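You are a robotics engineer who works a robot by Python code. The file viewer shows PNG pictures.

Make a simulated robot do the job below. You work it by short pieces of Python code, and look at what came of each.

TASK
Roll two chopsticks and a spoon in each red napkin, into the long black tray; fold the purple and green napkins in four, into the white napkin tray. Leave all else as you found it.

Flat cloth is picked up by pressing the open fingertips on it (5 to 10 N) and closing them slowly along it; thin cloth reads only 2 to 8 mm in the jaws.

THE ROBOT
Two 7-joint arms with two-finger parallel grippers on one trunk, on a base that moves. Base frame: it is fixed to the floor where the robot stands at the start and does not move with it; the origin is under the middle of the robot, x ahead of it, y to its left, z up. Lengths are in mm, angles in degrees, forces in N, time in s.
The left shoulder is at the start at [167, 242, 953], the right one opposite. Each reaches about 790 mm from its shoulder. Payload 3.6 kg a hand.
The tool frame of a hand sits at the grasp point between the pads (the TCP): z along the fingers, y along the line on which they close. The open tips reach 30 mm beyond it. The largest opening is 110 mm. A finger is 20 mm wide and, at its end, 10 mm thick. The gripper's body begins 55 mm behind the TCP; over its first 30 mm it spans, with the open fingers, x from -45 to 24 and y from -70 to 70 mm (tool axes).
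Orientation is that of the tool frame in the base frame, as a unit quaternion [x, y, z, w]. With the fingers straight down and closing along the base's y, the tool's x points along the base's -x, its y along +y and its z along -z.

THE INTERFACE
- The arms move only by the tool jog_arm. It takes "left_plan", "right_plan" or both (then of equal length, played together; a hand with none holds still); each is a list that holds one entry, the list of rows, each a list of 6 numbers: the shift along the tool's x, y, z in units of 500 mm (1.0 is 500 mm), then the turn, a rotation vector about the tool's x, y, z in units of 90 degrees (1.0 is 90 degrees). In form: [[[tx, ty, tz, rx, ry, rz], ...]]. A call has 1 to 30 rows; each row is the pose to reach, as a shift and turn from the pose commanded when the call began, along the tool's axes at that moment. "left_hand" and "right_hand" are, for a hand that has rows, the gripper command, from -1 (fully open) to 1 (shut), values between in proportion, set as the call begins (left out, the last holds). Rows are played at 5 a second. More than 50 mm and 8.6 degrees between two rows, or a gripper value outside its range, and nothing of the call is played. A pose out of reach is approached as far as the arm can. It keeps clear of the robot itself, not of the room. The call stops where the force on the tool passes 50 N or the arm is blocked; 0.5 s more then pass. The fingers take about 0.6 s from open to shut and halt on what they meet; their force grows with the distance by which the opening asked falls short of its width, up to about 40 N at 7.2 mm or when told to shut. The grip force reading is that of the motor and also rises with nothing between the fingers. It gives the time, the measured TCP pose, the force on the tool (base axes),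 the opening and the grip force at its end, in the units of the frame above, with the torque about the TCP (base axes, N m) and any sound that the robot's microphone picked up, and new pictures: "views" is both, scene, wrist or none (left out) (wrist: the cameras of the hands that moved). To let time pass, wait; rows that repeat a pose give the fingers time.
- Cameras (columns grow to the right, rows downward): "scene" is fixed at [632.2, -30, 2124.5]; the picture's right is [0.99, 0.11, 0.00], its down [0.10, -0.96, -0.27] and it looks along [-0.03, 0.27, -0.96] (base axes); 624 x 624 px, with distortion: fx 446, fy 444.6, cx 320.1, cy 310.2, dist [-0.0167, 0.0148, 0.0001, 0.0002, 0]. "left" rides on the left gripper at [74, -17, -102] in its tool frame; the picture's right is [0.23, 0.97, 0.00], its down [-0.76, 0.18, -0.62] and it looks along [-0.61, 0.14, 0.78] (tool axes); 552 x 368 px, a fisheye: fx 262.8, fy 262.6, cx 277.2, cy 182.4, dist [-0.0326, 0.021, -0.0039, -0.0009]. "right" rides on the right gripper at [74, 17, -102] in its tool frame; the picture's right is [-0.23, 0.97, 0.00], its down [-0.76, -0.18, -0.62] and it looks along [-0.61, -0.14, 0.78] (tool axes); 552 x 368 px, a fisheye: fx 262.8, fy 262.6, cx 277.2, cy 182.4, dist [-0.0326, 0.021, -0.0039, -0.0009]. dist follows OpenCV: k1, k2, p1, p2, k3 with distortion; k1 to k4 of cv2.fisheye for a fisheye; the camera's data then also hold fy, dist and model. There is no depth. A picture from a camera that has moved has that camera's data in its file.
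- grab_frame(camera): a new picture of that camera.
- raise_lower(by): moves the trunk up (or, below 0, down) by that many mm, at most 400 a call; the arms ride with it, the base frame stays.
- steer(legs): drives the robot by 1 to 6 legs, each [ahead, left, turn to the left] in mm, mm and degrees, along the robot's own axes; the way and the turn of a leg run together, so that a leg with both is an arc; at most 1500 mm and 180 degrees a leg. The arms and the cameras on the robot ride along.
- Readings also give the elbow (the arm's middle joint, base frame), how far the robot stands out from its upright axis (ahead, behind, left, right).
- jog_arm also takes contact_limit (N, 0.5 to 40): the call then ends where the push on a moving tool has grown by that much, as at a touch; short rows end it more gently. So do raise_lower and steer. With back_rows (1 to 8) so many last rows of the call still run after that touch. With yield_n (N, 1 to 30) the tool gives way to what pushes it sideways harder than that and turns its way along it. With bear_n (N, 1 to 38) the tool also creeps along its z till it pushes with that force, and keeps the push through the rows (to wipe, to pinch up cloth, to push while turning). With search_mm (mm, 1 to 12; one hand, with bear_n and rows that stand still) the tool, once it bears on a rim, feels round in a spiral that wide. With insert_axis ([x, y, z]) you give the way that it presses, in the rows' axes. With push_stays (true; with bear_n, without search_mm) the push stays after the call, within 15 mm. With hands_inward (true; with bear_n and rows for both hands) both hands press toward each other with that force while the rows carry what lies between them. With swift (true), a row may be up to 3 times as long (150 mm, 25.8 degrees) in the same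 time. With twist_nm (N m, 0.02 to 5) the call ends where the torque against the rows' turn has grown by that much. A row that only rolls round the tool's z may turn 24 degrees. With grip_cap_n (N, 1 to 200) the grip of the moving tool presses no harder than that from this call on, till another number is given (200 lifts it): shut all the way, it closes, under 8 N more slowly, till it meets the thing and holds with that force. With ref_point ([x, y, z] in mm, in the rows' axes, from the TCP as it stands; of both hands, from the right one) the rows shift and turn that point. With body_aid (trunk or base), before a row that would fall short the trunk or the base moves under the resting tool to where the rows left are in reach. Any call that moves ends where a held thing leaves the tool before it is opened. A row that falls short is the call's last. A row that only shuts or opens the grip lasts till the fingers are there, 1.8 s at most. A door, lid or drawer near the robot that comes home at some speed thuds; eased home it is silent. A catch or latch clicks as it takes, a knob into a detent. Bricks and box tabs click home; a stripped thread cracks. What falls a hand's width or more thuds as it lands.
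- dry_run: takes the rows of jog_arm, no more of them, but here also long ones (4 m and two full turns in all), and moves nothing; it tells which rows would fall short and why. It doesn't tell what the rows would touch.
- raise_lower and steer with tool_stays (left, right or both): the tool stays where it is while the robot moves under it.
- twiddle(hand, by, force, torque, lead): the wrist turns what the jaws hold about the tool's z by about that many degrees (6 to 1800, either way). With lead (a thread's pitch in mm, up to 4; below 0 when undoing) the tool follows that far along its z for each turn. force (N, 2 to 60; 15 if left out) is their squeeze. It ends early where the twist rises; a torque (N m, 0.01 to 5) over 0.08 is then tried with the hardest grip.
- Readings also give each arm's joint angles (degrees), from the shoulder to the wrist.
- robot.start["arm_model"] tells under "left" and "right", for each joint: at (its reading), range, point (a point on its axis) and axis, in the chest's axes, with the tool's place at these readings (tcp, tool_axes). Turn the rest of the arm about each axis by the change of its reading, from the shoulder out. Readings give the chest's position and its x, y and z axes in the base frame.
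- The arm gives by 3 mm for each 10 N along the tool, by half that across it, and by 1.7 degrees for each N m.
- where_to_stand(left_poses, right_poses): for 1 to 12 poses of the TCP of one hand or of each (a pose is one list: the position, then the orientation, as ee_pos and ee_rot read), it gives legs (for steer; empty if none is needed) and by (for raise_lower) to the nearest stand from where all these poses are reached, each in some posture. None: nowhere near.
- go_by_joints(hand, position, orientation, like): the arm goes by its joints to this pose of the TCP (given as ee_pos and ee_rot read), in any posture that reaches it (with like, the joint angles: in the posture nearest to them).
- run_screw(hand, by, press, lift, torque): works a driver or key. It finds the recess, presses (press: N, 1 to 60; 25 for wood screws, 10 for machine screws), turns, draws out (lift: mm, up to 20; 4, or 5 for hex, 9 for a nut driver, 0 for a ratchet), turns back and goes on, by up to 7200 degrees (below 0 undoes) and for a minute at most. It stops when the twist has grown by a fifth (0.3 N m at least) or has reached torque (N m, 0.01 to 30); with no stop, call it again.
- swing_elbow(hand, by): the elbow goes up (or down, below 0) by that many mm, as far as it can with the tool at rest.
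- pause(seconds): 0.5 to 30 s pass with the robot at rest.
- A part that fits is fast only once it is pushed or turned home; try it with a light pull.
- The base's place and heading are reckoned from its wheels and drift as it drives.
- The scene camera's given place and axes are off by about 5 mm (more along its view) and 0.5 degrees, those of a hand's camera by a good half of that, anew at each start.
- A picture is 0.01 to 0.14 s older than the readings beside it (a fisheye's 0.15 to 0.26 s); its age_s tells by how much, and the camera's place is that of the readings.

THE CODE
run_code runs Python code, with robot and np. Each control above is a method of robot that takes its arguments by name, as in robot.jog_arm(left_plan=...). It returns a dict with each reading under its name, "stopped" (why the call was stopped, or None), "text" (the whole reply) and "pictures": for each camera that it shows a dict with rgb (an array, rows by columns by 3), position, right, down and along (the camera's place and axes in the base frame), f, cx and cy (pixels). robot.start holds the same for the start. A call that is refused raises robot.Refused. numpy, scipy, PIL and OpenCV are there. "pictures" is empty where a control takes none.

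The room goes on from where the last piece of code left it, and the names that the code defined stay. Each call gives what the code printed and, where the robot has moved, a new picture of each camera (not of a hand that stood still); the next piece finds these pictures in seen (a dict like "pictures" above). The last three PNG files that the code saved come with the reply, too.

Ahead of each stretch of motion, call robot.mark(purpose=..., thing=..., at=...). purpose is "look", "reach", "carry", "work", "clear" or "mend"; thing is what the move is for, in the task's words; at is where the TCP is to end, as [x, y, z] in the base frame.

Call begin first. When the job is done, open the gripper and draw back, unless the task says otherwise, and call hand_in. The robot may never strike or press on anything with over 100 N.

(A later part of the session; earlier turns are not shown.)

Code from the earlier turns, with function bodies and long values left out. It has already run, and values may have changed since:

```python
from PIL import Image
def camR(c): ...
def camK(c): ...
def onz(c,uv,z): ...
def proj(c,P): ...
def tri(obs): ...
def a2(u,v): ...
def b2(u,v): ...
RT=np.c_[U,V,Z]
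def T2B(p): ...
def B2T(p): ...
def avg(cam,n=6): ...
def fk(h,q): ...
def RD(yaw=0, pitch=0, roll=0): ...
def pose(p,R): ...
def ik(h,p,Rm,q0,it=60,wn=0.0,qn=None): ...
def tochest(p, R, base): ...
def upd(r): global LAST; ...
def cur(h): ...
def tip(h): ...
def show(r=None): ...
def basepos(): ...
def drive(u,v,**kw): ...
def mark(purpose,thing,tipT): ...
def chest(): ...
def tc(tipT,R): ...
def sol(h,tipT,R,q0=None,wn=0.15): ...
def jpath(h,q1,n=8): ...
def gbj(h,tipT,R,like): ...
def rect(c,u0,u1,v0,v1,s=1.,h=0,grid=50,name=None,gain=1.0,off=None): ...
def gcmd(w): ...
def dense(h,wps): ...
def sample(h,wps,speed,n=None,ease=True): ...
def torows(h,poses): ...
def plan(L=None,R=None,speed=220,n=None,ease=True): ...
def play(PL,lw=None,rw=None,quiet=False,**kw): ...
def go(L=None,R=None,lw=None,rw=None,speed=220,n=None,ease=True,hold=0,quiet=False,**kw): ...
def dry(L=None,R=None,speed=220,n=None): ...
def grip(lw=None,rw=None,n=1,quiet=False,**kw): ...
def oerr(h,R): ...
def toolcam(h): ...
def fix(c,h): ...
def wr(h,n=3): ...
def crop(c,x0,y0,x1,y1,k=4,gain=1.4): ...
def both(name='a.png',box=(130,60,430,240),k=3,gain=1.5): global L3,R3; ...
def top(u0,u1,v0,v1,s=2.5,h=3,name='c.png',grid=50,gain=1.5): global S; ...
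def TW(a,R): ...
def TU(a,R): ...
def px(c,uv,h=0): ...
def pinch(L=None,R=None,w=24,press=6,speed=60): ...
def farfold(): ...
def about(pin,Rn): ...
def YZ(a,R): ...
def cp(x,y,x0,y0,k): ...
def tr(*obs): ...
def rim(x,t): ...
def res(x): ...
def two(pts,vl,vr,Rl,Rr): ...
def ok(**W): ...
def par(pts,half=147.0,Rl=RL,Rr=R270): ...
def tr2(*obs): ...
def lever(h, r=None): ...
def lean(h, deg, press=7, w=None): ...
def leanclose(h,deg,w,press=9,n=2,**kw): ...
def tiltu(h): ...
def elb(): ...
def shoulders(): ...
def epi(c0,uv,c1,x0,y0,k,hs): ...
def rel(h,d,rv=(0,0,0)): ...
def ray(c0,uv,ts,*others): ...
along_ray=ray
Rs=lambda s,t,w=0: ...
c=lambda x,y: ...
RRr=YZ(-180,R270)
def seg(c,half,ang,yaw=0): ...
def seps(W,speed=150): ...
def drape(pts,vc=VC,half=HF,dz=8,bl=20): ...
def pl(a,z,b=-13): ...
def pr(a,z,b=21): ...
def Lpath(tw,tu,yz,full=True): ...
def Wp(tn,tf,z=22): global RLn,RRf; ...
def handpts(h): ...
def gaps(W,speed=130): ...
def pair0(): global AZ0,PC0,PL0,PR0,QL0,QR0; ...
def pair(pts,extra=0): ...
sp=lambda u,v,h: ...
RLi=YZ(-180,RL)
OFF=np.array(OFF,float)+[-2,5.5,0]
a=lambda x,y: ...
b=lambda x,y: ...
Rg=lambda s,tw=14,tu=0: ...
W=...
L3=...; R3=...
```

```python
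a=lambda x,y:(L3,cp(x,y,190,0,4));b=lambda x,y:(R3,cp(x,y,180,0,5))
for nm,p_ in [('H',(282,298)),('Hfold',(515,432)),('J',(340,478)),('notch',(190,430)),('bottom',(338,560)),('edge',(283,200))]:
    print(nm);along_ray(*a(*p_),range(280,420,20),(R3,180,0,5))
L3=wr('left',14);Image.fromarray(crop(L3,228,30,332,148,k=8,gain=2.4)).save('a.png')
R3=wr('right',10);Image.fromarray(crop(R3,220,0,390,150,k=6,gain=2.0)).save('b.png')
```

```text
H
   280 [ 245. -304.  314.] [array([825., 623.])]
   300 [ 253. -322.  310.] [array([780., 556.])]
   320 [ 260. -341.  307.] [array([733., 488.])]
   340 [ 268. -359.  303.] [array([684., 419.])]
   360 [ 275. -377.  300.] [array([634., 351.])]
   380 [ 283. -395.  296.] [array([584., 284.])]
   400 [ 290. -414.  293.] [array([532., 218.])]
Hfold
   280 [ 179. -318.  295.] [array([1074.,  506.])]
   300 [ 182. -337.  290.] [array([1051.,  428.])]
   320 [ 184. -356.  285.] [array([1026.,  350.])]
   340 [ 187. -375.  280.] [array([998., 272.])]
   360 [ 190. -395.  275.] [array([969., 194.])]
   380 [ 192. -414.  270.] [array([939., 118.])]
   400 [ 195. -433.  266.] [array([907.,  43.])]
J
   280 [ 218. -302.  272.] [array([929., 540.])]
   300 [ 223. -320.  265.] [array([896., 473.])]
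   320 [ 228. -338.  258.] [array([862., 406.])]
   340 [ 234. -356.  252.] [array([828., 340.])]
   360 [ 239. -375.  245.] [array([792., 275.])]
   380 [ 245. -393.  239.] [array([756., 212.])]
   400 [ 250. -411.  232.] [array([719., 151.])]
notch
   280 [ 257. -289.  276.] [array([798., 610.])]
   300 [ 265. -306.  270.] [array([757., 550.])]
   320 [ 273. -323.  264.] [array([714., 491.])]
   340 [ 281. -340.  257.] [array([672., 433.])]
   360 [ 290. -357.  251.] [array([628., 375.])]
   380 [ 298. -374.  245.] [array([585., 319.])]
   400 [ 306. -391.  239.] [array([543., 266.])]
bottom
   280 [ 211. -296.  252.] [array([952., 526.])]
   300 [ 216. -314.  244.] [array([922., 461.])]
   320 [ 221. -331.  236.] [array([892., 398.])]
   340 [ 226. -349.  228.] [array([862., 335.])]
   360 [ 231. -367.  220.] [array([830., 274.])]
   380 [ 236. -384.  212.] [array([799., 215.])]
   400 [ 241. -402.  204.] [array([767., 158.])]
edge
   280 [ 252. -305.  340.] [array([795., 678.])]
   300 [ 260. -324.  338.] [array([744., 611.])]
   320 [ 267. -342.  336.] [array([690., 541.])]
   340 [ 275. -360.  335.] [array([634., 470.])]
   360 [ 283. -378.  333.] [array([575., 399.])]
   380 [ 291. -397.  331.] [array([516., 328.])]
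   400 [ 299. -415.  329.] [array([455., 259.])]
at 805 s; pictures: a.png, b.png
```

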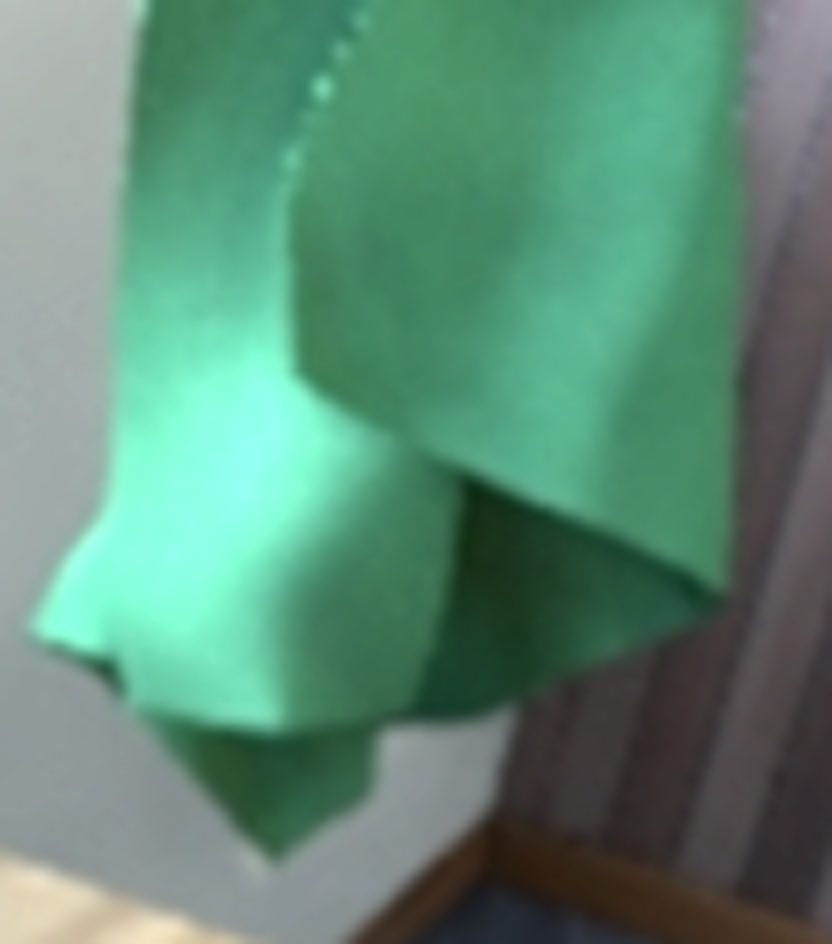

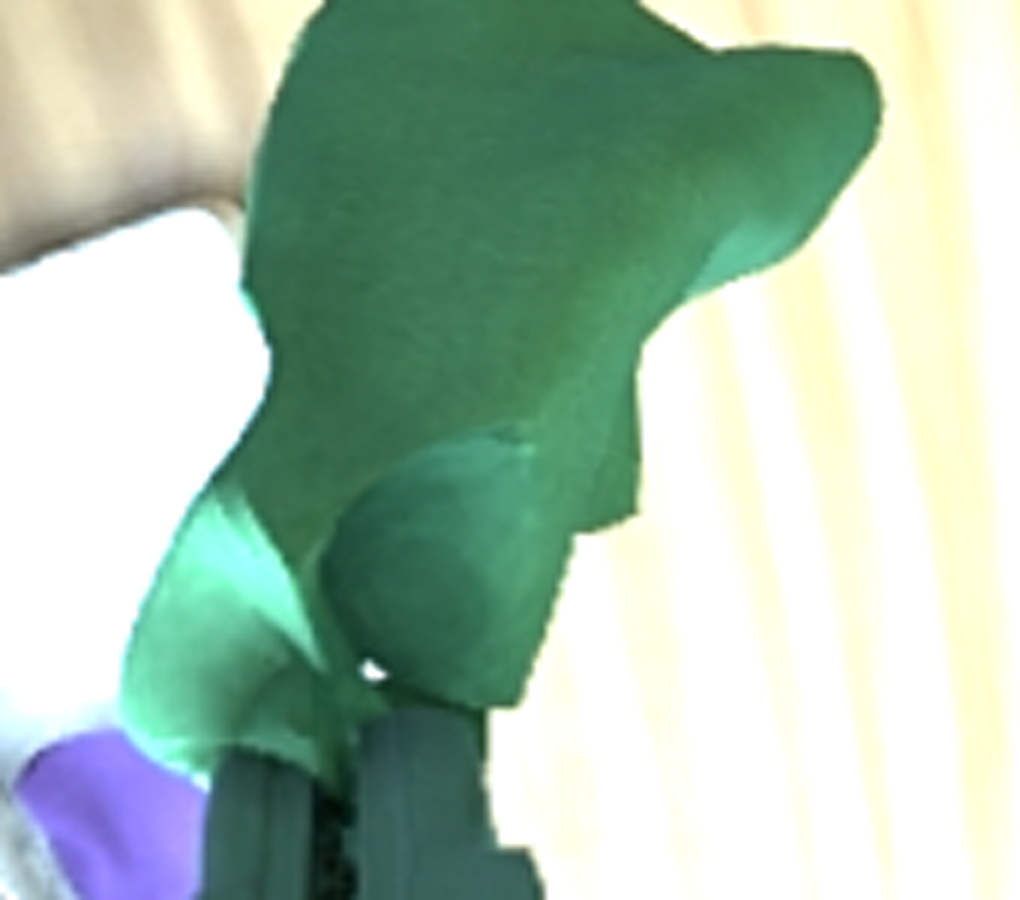

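```python
mark('reach','green napkin',[195,-255,318])
W=dict(R=[([270,-390,470],Rg(112)),([275,-390,470],Rg(80))],L=[([195,-255,318],YZ(22,TU(-92,RLi)))])
if ok(**W):
    go(**W,lw=40,speed=120,hold=2);print(elb())
    robot.pause(seconds=1.5)
    L3=wr('left',10);R3=wr('right',6)
    Image.fromarray(crop(L3,190,0,380,240,k=4,gain=2.0)).save('a.png')
    Image.fromarray(crop(R3,180,0,380,170,k=5,gain=1.6)).save('b.png')
```

```text
10 every row is in reach
t 809.1 stopped: None
  left tip [ 195.1 -255.2  318.2] w 40.5 gf 0.1 F [-0.2  0.4  0.2] q [ 87  54 -90 132 -34 -12 -62]
  right tip [ 276.2 -390.9  470. ] w 2.2 gf 14.6 F [ 0.7  0.2 -0.7] q [ 138   24  -91   74 -119  132   36]
[array([ 25., 222., 330.]), array([  60., -592.,  560.])]
at 811 s; pictures: scene, right, left, a.png, b.png
```

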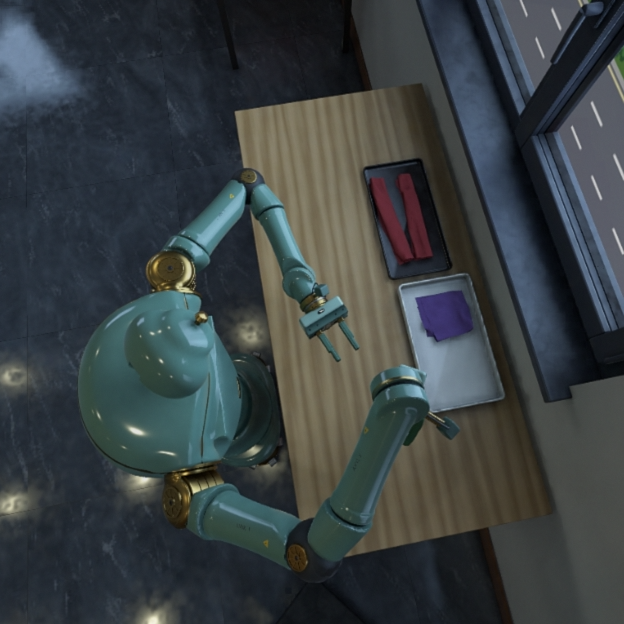

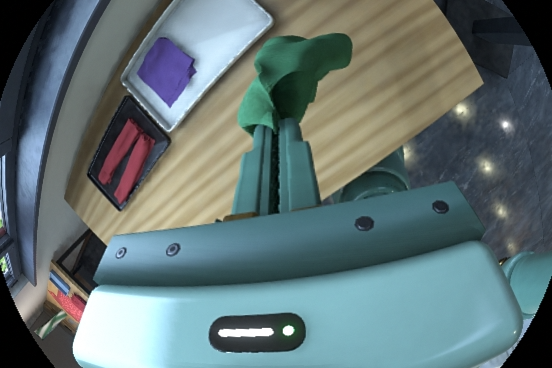

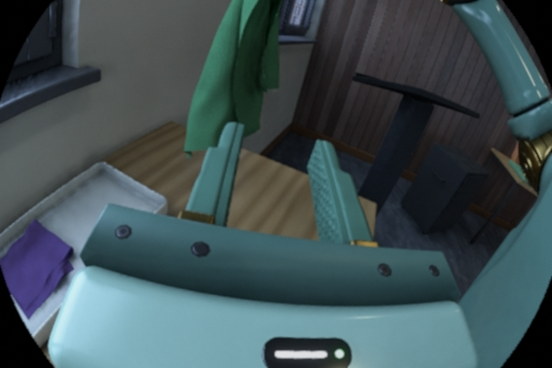

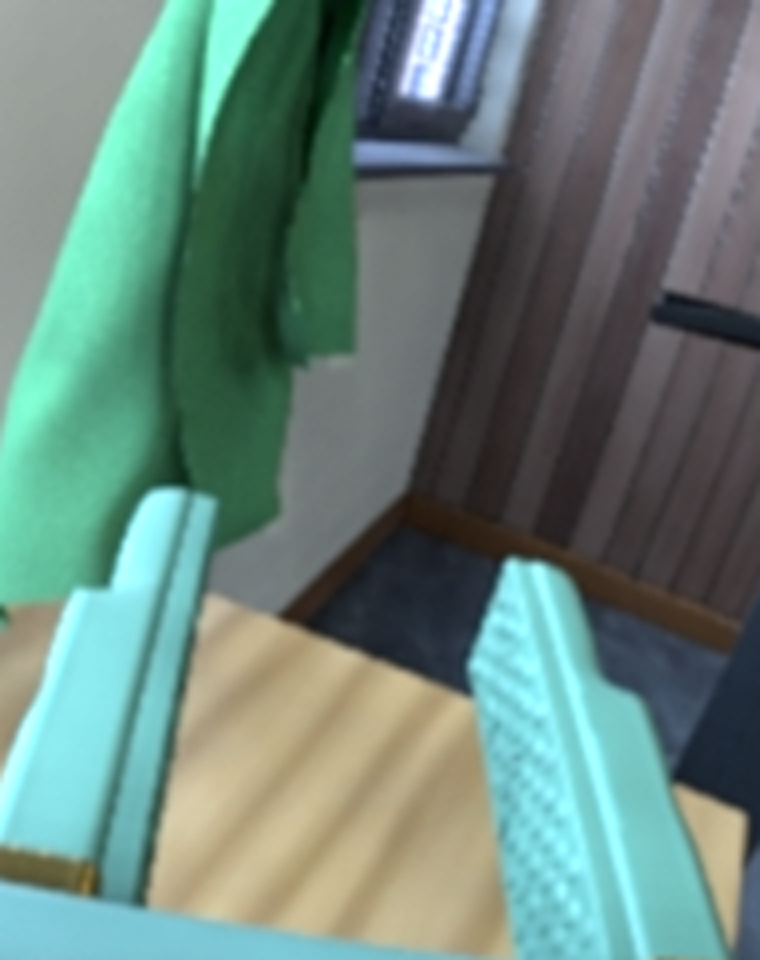

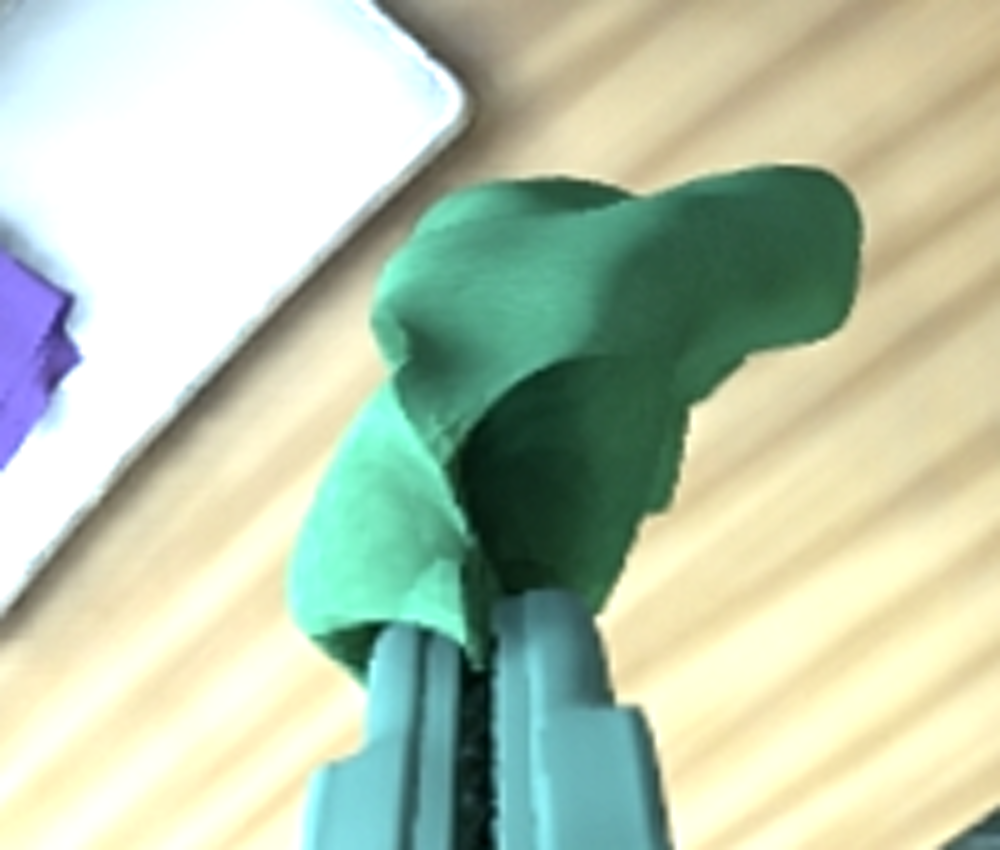

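```python
L3=wr('left',20);Image.fromarray(crop(L3,225,10,300,140,k=8,gain=3.0)).save('a.png')
a=lambda x,y:(L3,cp(x,y,190,0,4));b=lambda x,y:(R3,cp(x,y,180,0,5))
print('H',tr2(a(303,366),b(665,510)))
for nm,p_ in [('H',(303,366)),('fold',(353,355)),('J',(278,520)),('D',(6,618))]:
    print(nm);along_ray(*a(*p_),range(220,360,20),(R3,180,0,5))
```

```text
H (array([ 259.9, -395.3,  305. ]), [1.9, 1.9])
H
   220 [ 236. -324.  327.] [array([493., 791.])]
   240 [ 242. -342.  322.] [array([533., 718.])]
   260 [ 249. -360.  316.] [array([573., 644.])]
   280 [ 256. -378.  310.] [array([613., 571.])]
   300 [ 262. -396.  305.] [array([654., 498.])]
   320 [ 269. -414.  299.] [array([693., 427.])]
   340 [ 275. -432.  293.] [array([732., 357.])]
fold
   220 [ 227. -328.  332.] [array([527., 814.])]
   240 [ 233. -346.  326.] [array([571., 742.])]
   260 [ 239. -365.  321.] [array([616., 669.])]
   280 [ 245. -383.  316.] [array([660., 597.])]
   300 [ 250. -402.  310.] [array([704., 525.])]
   320 [ 256. -420.  305.] [array([748., 454.])]
   340 [ 262. -438.  300.] [array([791., 384.])]
J
   220 [ 230. -313.  297.] [array([498., 785.])]
   240 [ 236. -330.  288.] [array([534., 719.])]
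   260 [ 242. -348.  280.] [array([570., 654.])]
   280 [ 248. -365.  271.] [array([606., 589.])]
   300 [ 254. -382.  263.] [array([640., 526.])]
   320 [ 260. -399.  254.] [array([674., 466.])]
   340 [ 267. -416.  246.] [array([707., 407.])]
D
   220 [ 271. -277.  273.] [array([322., 725.])]
   240 [ 281. -291.  262.] [array([341., 660.])]
   260 [ 291. -305.  252.] [array([359., 596.])]
   280 [ 301. -318.  241.] [array([378., 534.])]
   300 [ 311. -332.  230.] [array([396., 474.])]
   320 [ 321. -346.  219.] [array([414., 416.])]
   340 [ 330. -359.  209.] [array([431., 361.])]
at 811 s; pictures: a.png
```

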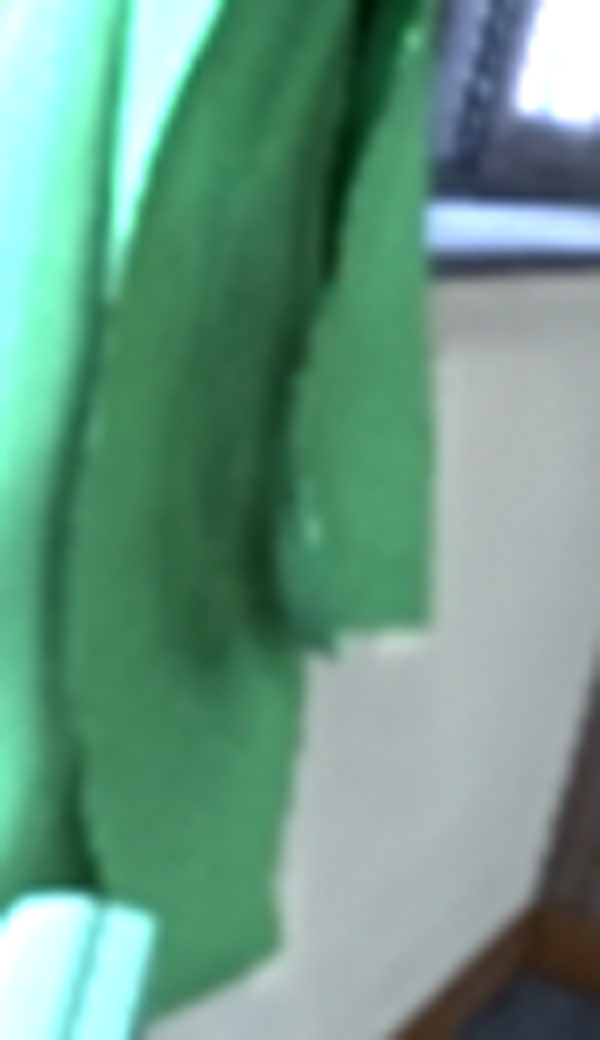

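```python
La=L3
mark('reach','green napkin',[262,-235,220])
W=dict(L=[([230,-240,270],YZ(23,TU(-94,RLi))),([262,-235,220],YZ(24,TU(-96,RLi)))])
if ok(**W):
    go(**W,lw=44,speed=130,hold=2);print(elb())
    L3=wr('left',10)
    Image.fromarray(np.hstack([crop(La,150,20,290,200,k=5,gain=2.0),crop(L3,210,0,350,180,k=5,gain=2.0)])).save('a.png')
```

```text
4 every row is in reach
t 812.6 stopped: None
  left tip [ 260.8 -233.6  222.6] w 43.4 gf 0.1 F [-1.1  0.3  1.5] q [ 42  40 -50 110 -55  17 -82]
  right tip [ 276.2 -390.9  470. ] w 2.2 gf 15.2 F [0.6 0.7 0.3] q [ 138   24  -91   74 -119  132   36]
[array([-27., 175., 174.]), array([  60., -592.,  560.])]
at 813 s; pictures: scene, left, a.png
```

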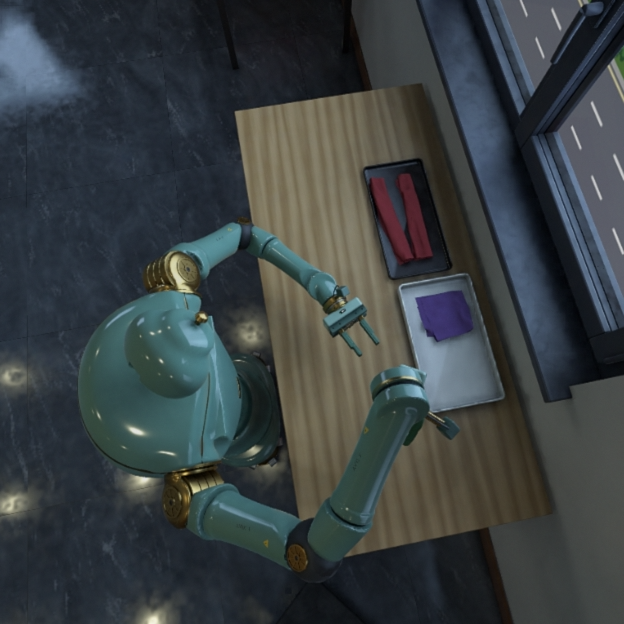

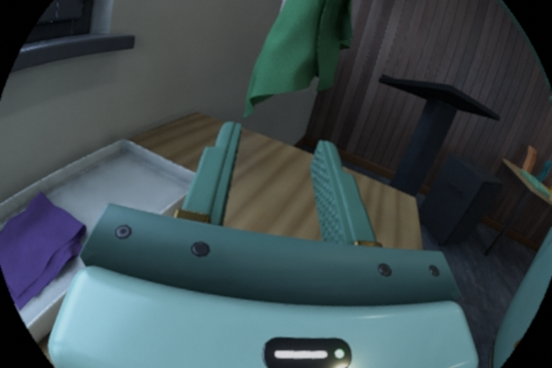

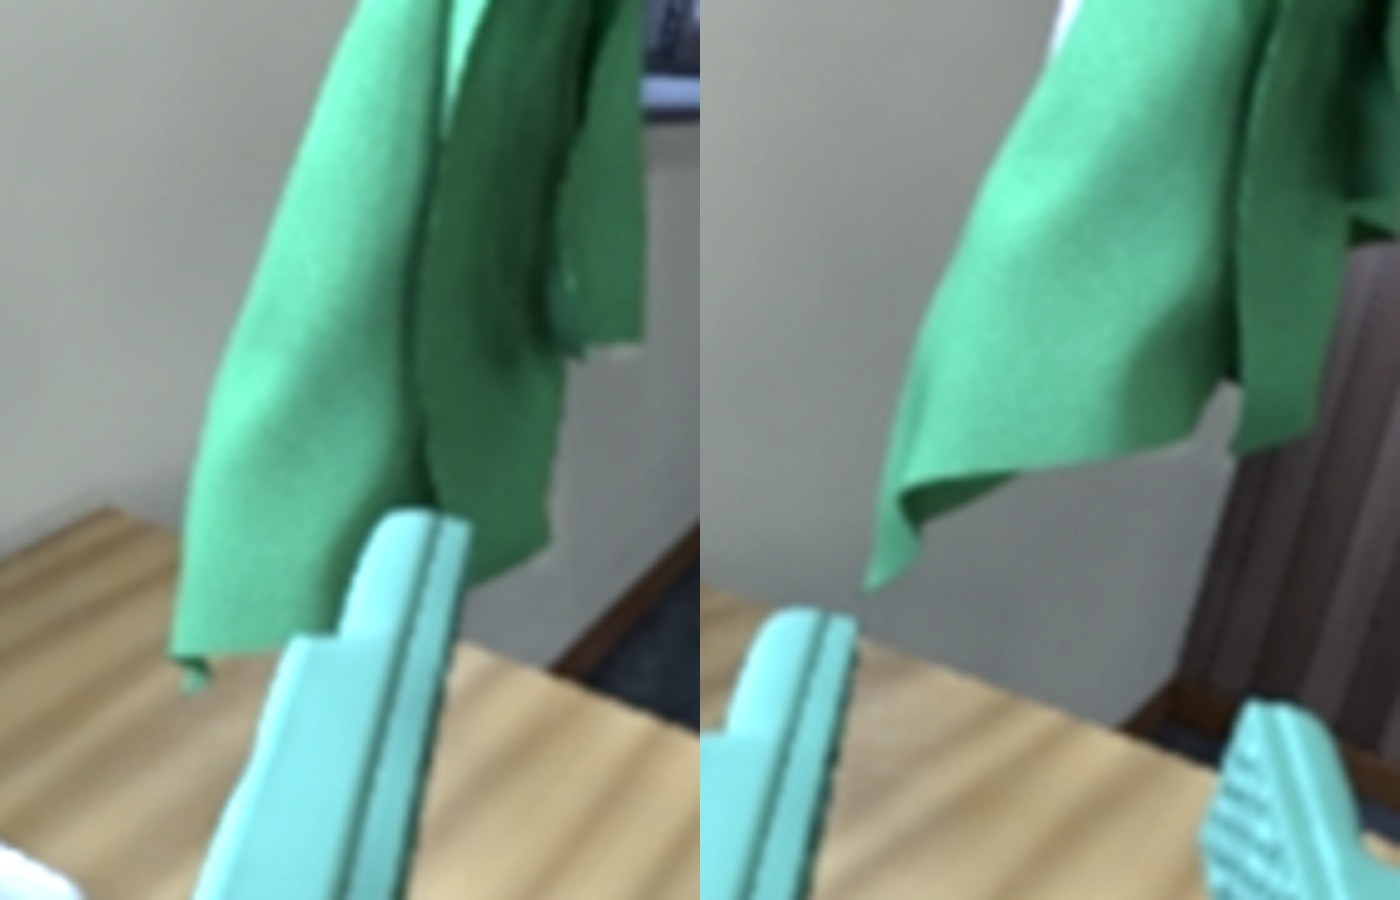

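```python
Lb=wr('left',16)
a=lambda x,y:(La,cp(x,y,150,20,5));b=lambda x,y:(Lb,cp(x-700,y,210,0,5))
print('D',tr2(a(183,695),b(865,595)))
print('D2',tr2(a(208,682),b(920,560)))
print('D heel',tr2(a(170,657),b(898,493)))
print('J fold',tr2(a(550,545),b(1312,430)))
print('H',tr2(a(585,358),b(1352,208)))
print('J');along_ray(*b(1232,455),range(200,320,15),(La,150,20,5),(R3,180,0,5))
print('J edge');along_ray(*b(1240,250),range(200,320,15),(La,150,20,5),(R3,180,0,5))
print('notch');along_ray(*b(1226,380),range(200,340,20),(La,150,20,5),(R3,180,0,5))
Image.fromarray(crop(Lb,280,0,360,110,k=9,gain=2.8)).save('a.png')
```

```text
D (array([ 365.3, -395.6,  168.9]), [0.1, 0.1])
D2 (array([ 346.3, -382.5,  187.7]), [0.4, 0.4])
D heel (array([ 343.7, -359.5,  208.6]), [0.6, 0.6])
J fold (array([ 272.2, -432.2,  239.3]), [0.1, 0.1])
H (array([ 275.1, -428. ,  295.8]), [2.9, 2.9])
J
   200 [ 262. -296.  250.] [array([308., 752.]), array([410., 683.])]
   215 [ 265. -311.  248.] [array([335., 723.]), array([439., 643.])]
   230 [ 268. -325.  245.] [array([359., 697.]), array([469., 603.])]
   245 [ 271. -340.  243.] [array([381., 673.]), array([499., 562.])]
   260 [ 274. -354.  240.] [array([401., 652.]), array([529., 521.])]
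   275 [ 277. -369.  238.] [array([420., 633.]), array([560., 480.])]
   290 [ 280. -383.  235.] [array([436., 615.]), array([591., 439.])]
   305 [ 283. -398.  232.] [array([452., 599.]), array([622., 399.])]
J edge
   200 [ 269. -298.  281.] [array([291., 589.]), array([369., 695.])]
   215 [ 273. -312.  281.] [array([320., 555.]), array([397., 652.])]
   230 [ 277. -327.  280.] [array([346., 525.]), array([426., 608.])]
   245 [ 280. -341.  280.] [array([369., 499.]), array([456., 563.])]
   260 [ 284. -356.  280.] [array([391., 474.]), array([487., 518.])]
   275 [ 287. -371.  280.] [array([411., 452.]), array([519., 472.])]
   290 [ 291. -385.  279.] [array([429., 433.]), array([551., 425.])]
   305 [ 294. -400.  279.] [array([445., 415.]), array([584., 377.])]
notch
   200 [ 266. -297.  261.] [array([296., 693.]), array([393., 683.])]
   220 [ 270. -317.  259.] [array([331., 653.]), array([431., 627.])]
   240 [ 275. -336.  256.] [array([363., 618.]), array([471., 571.])]
   260 [ 279. -355.  254.] [array([390., 588.]), array([512., 514.])]
   280 [ 284. -375.  252.] [array([415., 561.]), array([553., 457.])]
   300 [ 288. -394.  249.] [array([437., 538.]), array([595., 399.])]
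   320 [ 293. -413.  247.] [array([457., 517.]), array([637., 342.])]
at 814 s; pictures: a.png
```

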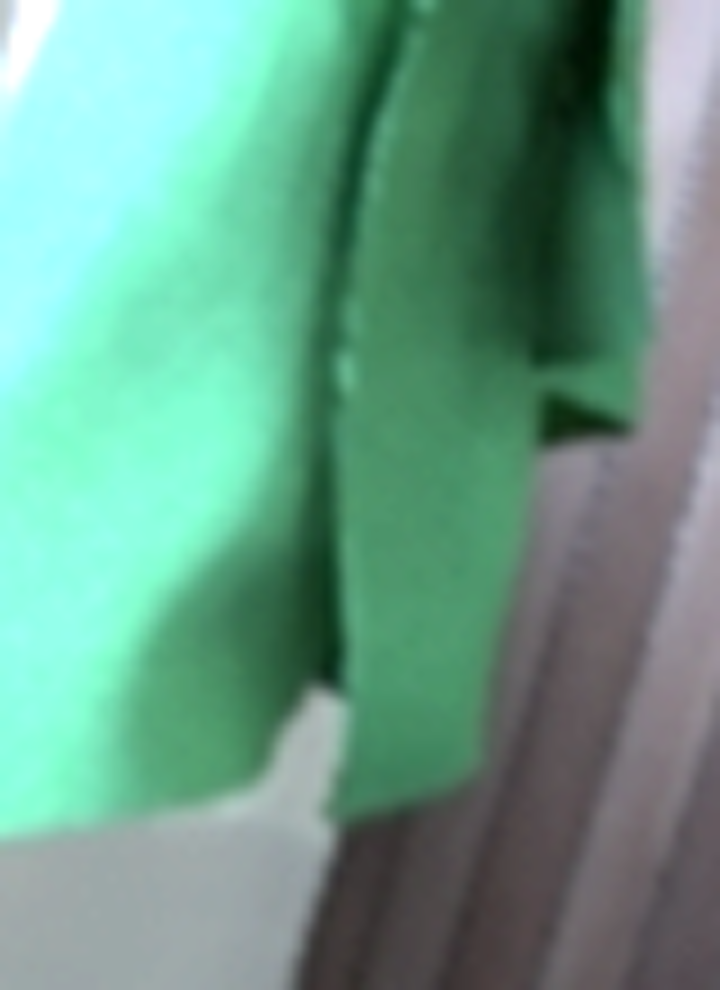

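```python
mark('reach','green napkin',[286,-322,247])
RLj=YZ(-5,TU(-90,RLi))
W=dict(L=[([275,-275,240],YZ(10,TU(-92,RLi))),([286,-322,247],RLj)])
if ok(**W):
    go(**W,lw=18,speed=100,hold=2);print(elb())
    Lc=wr('left',12)
    Image.fromarray(crop(Lc,220,20,360,180,k=6,gain=2.4)).save('a.png')
    for P in [(280,-383,235),(272,-432,239),(291,-384,279)]: print(P,((np.ravel(proj(Lc,T2B(np.array(P)-Lc.get('off',OFF))))-[220,20]+.5)*6).round())
```

```text
5 every row is in reach
t 816.1 stopped: None
  left tip [ 288.1 -323.2  244.9] w 19.3 gf 0.0 F [-0.9 -0.8  0.7] q [ 67  21 -59  76 -57  61 -97]
  right tip [ 276.2 -390.9  470. ] w 2.2 gf 15.5 F [ 0.7 -0.7 -0.3] q [ 138   24  -91   74 -119  132   36]
[array([ 83.,  78., 225.]), array([  60., -592.,  560.])]
(280, -383, 235) [350. 605.]
(272, -432, 239) [377. 460.]
(291, -384, 279) [344. 275.]
at 816 s; pictures: scene, left, a.png
```

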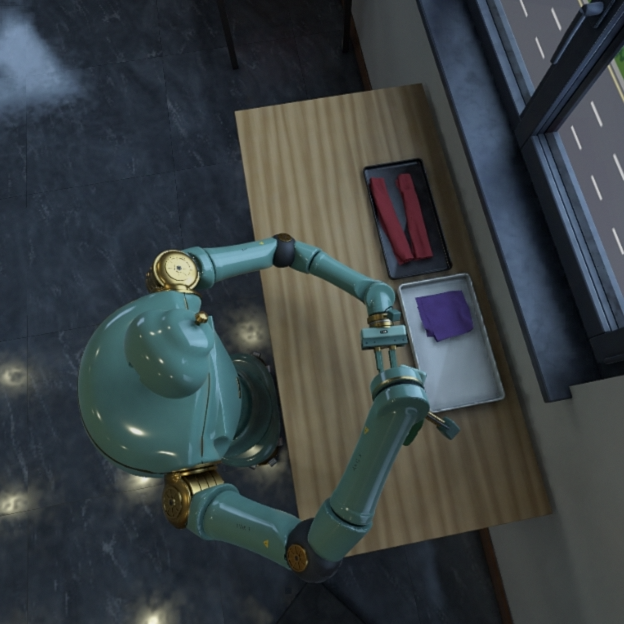

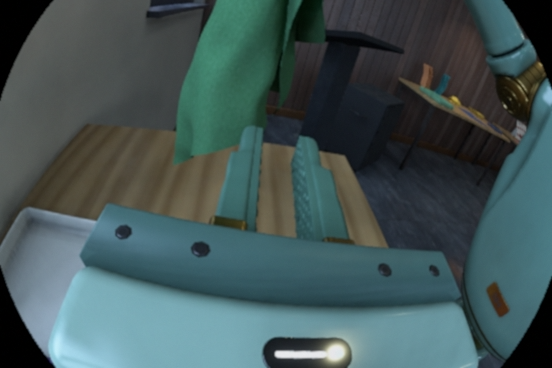

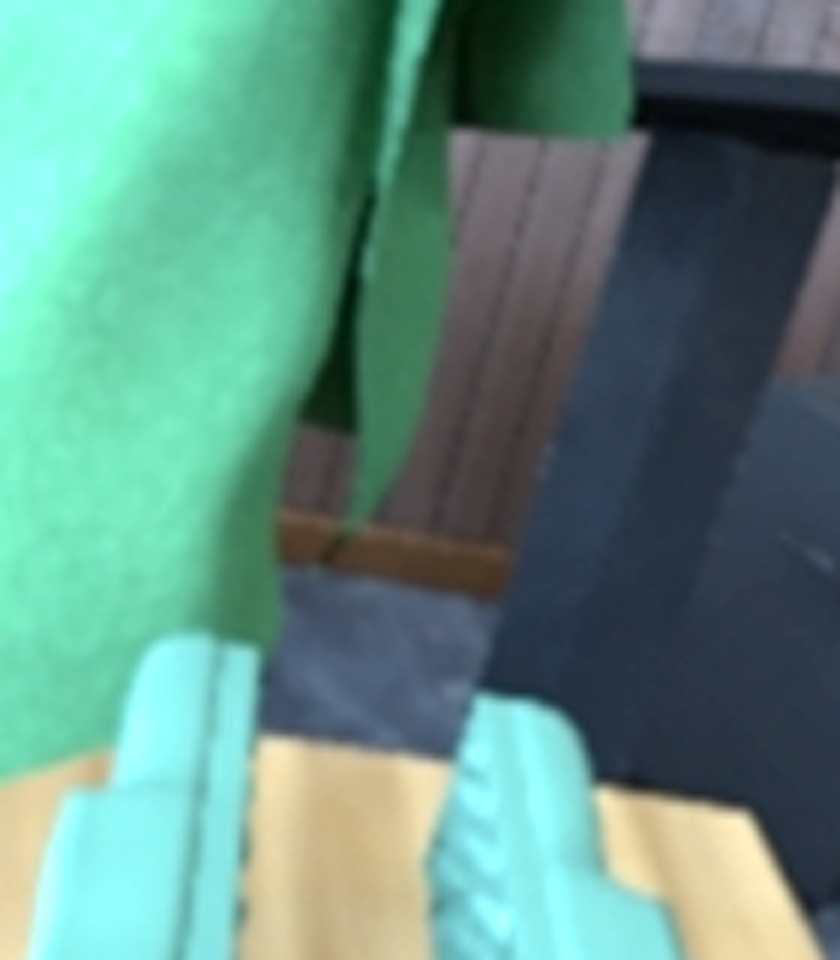

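```python
c=lambda x,y:(Lc,cp(x,y,220,20,6));b2=lambda x,y:(Lb,cp(x,y,280,0,9))
J,e=tr2(c(320,570),b2(328,822));print('J',J,e)
print('fold',tr2(c(412,462),b2(480,775)))
print('lobe corner',tr2(c(278,645),b2(265,785)))
print('notch',tr2(c(300,425),b2(310,685)))
print('edge pt',tr2(c(368,270),b2(345,375)))
p,R=cur('left')
tl=lambda P: R.inv().apply(RT@(np.array(P)-tip('left'))).round(1)
print('J tool',tl(J),'fold',tl(tr2(c(412,462),b2(480,775))[0]),'lobe',tl(tr2(c(278,645),b2(265,785))[0]),'edge',tl(tr2(c(368,270),b2(345,375))[0]))
```

```text
J [ 282.6 -398.   232.4] [0.4, 0.4]
fold (array([ 269. , -422. ,  242.1]), [1.2, 1.2])
lobe corner (array([ 288. , -371.6,  236. ]), [3.3, 3.3])
notch (array([ 290.1, -404. ,  249.7]), [2.2, 2.2])
edge pt (array([ 289.8, -367. ,  286.2]), [2.5, 2.5])
J tool [-12.6  -1.2  75. ] fold [ -3.   10.2 100.1] lobe [-9.  -4.2 48.2] edge [41.3 -5.6 43.6]
at 816 s; pictures: none, as the robot has not moved
```

```python
W=dict(L=[rel('left',[0,7,40],(0,8,0)),rel('left',[2,2,58],(0,13,0)),rel('left',[7,4,92],(0,15,0))])
print(RT.T@W['L'][-1][1].apply([0,0,1]),W['L'][-1][0])
mark('reach','green napkin',W['L'][-1][0])
if ok(**W):
    go(**W,speed=50,hold=1);print(elb())
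    L3=wr('left',10)
    Image.fromarray(crop(L3,215,40,355,220,k=5,gain=2.6)).save('a.png')
```

```text
[-0.1 -1.   0.3] [ 275.9 -414.4  252. ]
4 every row is in reach
t 818.7 stopped: None
  left tip [ 273.1 -411.9  250.7] w 18.9 gf 0.0 F [ 0.  -0.2  0. ] q [  59    4  -53   65  -52   58 -110]
  right tip [ 276.2 -390.9  470. ] w 2.2 gf 14.7 F [-0.3 -0.   0.8] q [ 138   24  -91   74 -119  132   36]
[array([ 72., -12., 186.]), array([  60., -592.,  560.])]
at 819 s; pictures: scene, left, a.png
```

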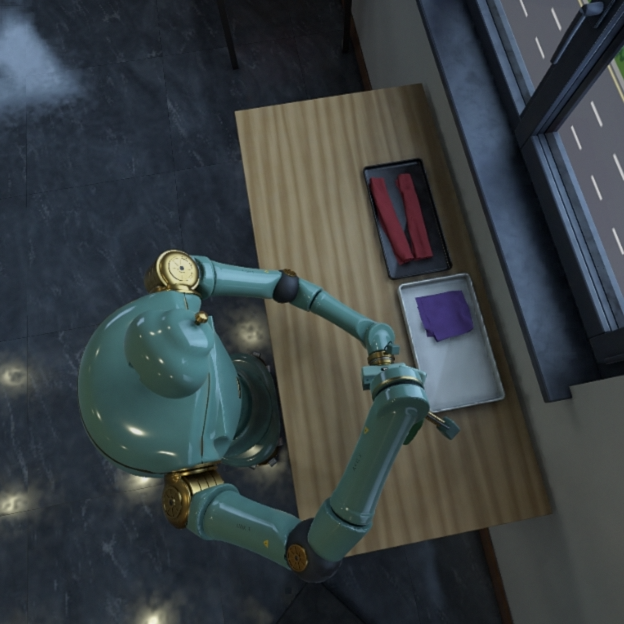

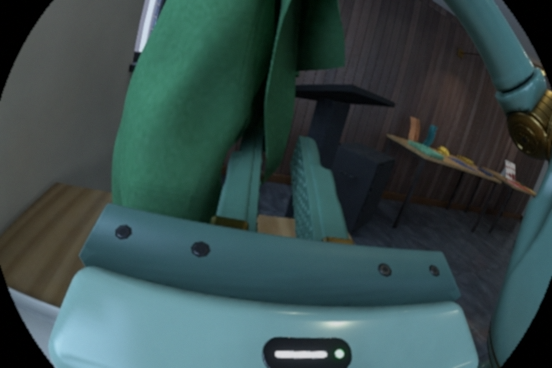

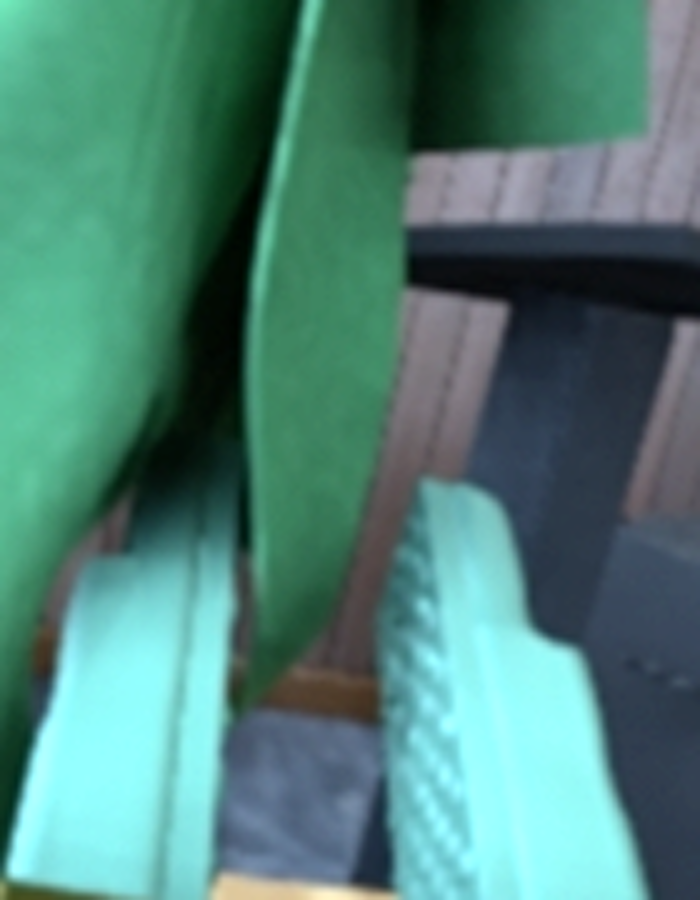

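```python
J,e=tr2(c(320,570),b2(328,822),(L3,cp(233,718,215,40,5)));p,R=cur('left');print(J,e,R.inv().apply(RT@(J-tip('left'))))
grip(lw=0,n=4,grip_cap_n=7.5)
L3=wr('left',8);Image.fromarray(crop(L3,215,40,355,220,k=5,gain=2.6)).save('a.png')
print(np.linalg.norm(tip('left')-tip('right')))
```

```text
[ 282.2 -398.9  233. ] [0.6, 1.4, 2.0] [-13.7  -8.1 -17.7]
t 821.2 stopped: None
  left tip [ 272.9 -413.9  249.7] w 2.2 gf 8.5 F [-0.6 -0.1  0.2] q [  59    4  -53   65  -52   59 -110]
  right tip [ 276.3 -391.1  470. ] w 2.2 gf 15.5 F [ 0.4  0.6 -0.2] q [ 138   24  -91   74 -119  132   36]
221.45624324228504
at 821 s; pictures: scene, left, a.png
```

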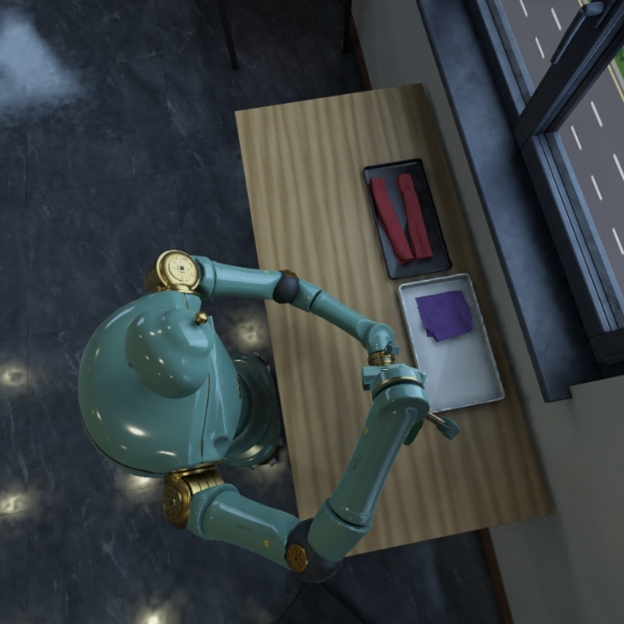

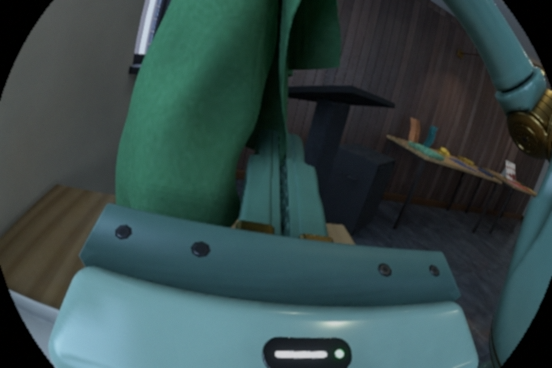

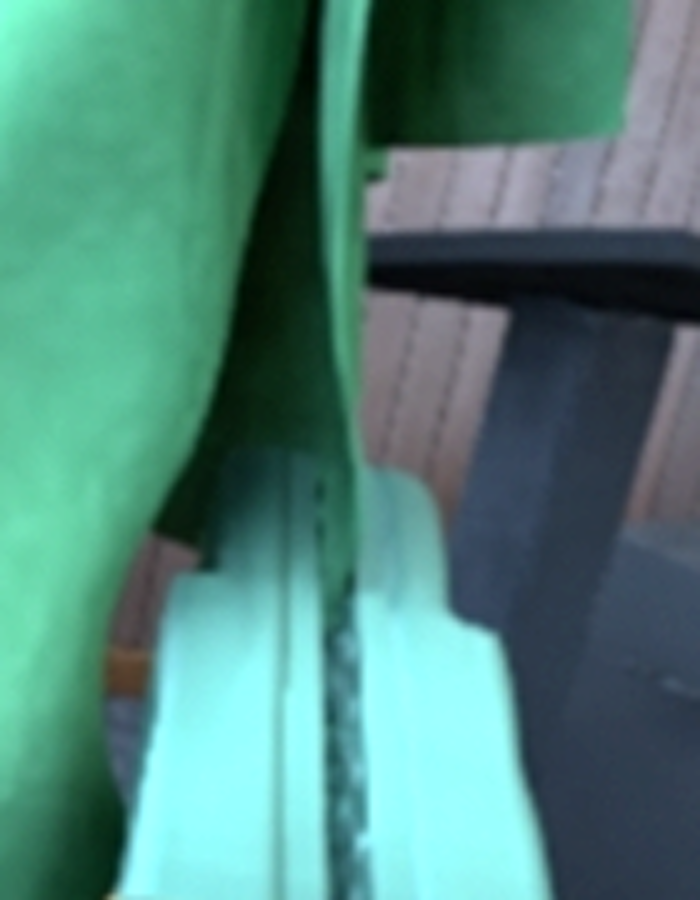

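```python
Ls=[];Rw=[]
for c_,h_,an_,lt,ltw,s_,rt in [((265,-380,365),108,62,-80,6,45,6),((240,-355,372),108,36,-50,14,5,14),((215,-338,360),110,12,-22,22,-25,20),((195,-330,345),111,-6,-6,24,-41,22)]:
    l,r_=seg(c_,h_,an_,0); Ls.append((l,TW(ltw,TU(lt,RLi)))); Rw.append((r_,Rg(s_,tw=4,tu=rt)))
W=dict(L=Ls,R=Rw);mark('carry','green napkin',Ls[-1][0])
s_=seps(W,110);g=gaps(W,110);print(s_,g)
if ok(**W) and max(s_)<=226 and min(g)>25:
    go(**W,speed=110,hold=1);print(elb())
    robot.pause(seconds=1.5)
    L3=wr('left',4);R3=wr('right',4);S=avg('scene',6)
    Image.fromarray(crop(S,290,310,430,480,k=5,gain=1.7)).save('c.png')
    Image.fromarray(np.vstack([crop(L3,100,0,450,240,k=2,gain=1.5),crop(R3,100,0,450,240,k=2,gain=1.5)])).save('a.png')
```

```text
[219, 215, 214, 214, 215, 216, 216, 216, 216, 217, 218, 218, 219, 219, 219, 221, 222] [238, 231, 226, 222, 215, 205, 194, 184, 175, 168, 163, 158, 146, 126, 104, 85, 78]
17 every row is in reach
t 825.4 stopped: None
  left tip [ 198.9 -219.7  359.2] w 2.2 gf 8.4 F [ 1.1  0.5 -1. ] q [ 142   23 -100  111 -102   90  -32]
  right tip [ 194.3 -439.6  333.9] w 2.2 gf 14.9 F [ 0.8  0.2 -0.3] q [120  56 -85 110 -95 104 -65]
[array([ 48.,  86., 572.]), array([   8., -736.,  450.])]
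at 827 s; pictures: scene, right, left, c.png, a.png
```

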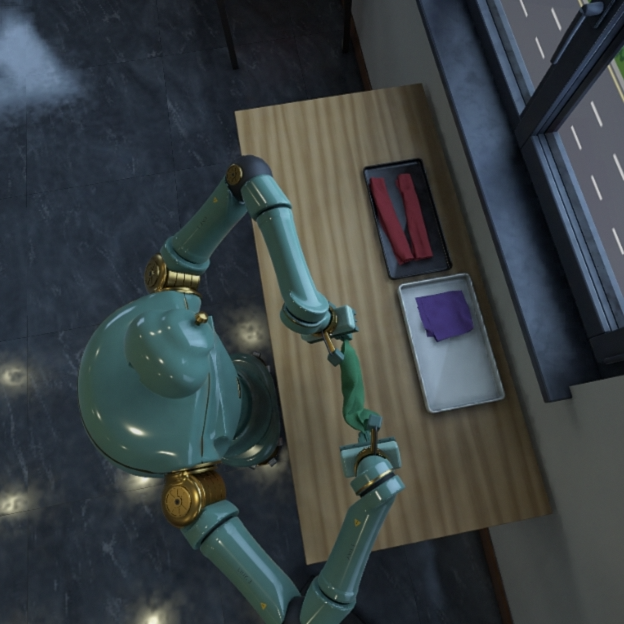

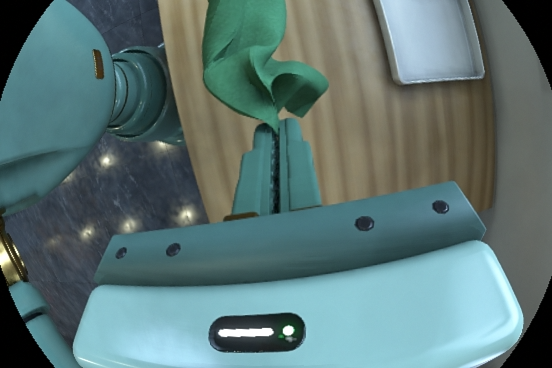

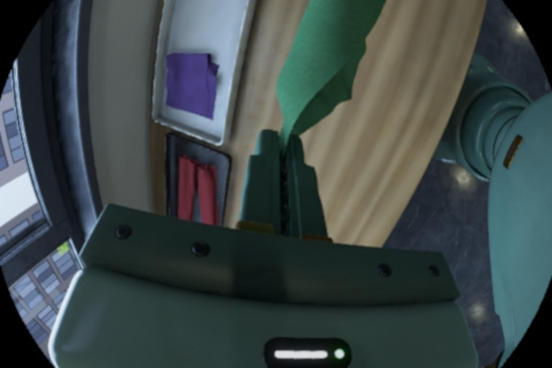

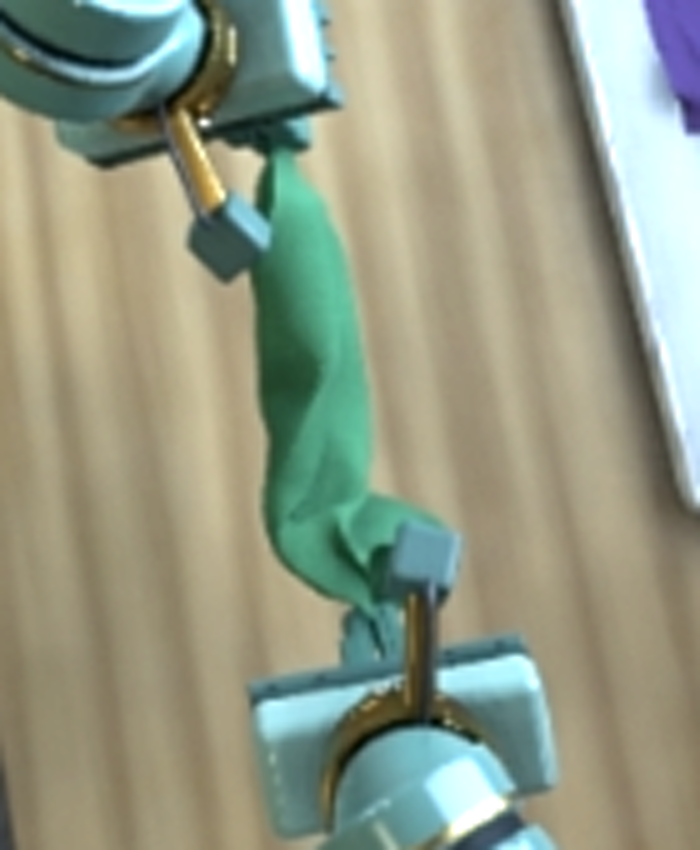

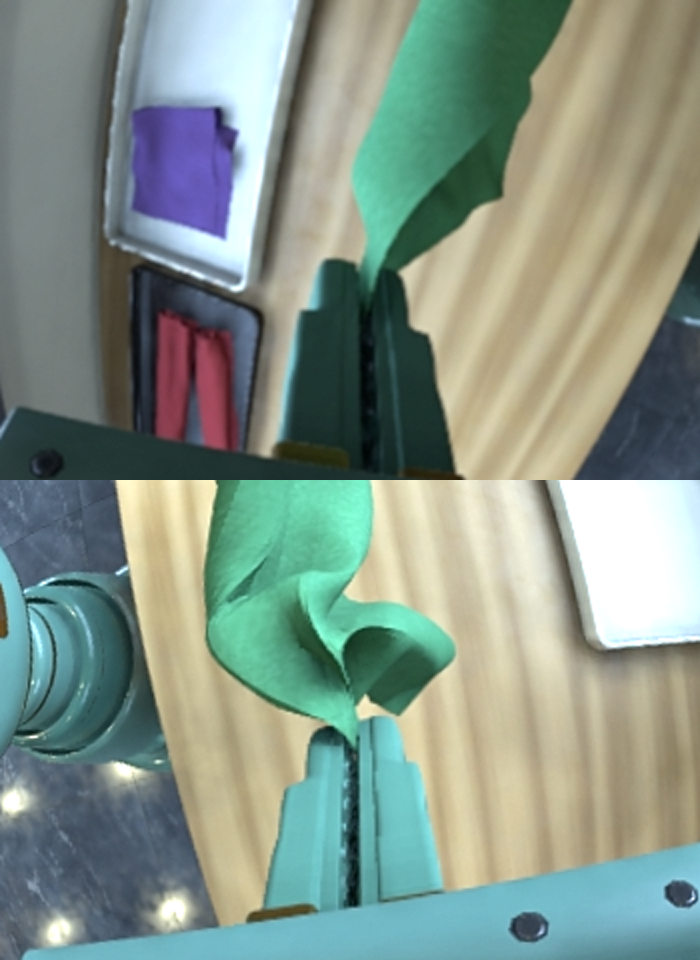

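```python
pR=tip('right');mark('work','green napkin',pR+[0,-40,0])
W=dict(R=[(pR+[3,-45,-5],cur('right')[1])])
go(**W,speed=25,ease=False,contact_limit=1.6)
print(np.linalg.norm(tip('left')-tip('right')))
L3=wr('left',4);R3=wr('right',4);S=avg('scene',6)
Image.fromarray(crop(S,290,310,430,480,k=5,gain=1.7)).save('c.png')
Image.fromarray(np.vstack([crop(L3,150,0,420,180,k=3,gain=1.6),crop(R3,150,0,420,180,k=3,gain=1.4)])).save('a.png')
```

```text
t 830.2 stopped: stopped in row 10 (right hand): the force on the tool changed by as much as was asked; the commanded pose now lies on the row's line, as far along as the tool got
  left tip [ 198.8 -220.1  359.2] w 2.2 gf 8.1 F [-0.2 -1.4 -0.3] q [ 142   23 -100  111 -102   90  -32]
  right tip [ 196.5 -484.7  328.6] w 2.2 gf 15.2 F [ 0.1  1.7 -0.8] q [120  62 -86 109 -96 107 -74]
266.33848486163726
at 830 s; pictures: scene, right, c.png, a.png
```

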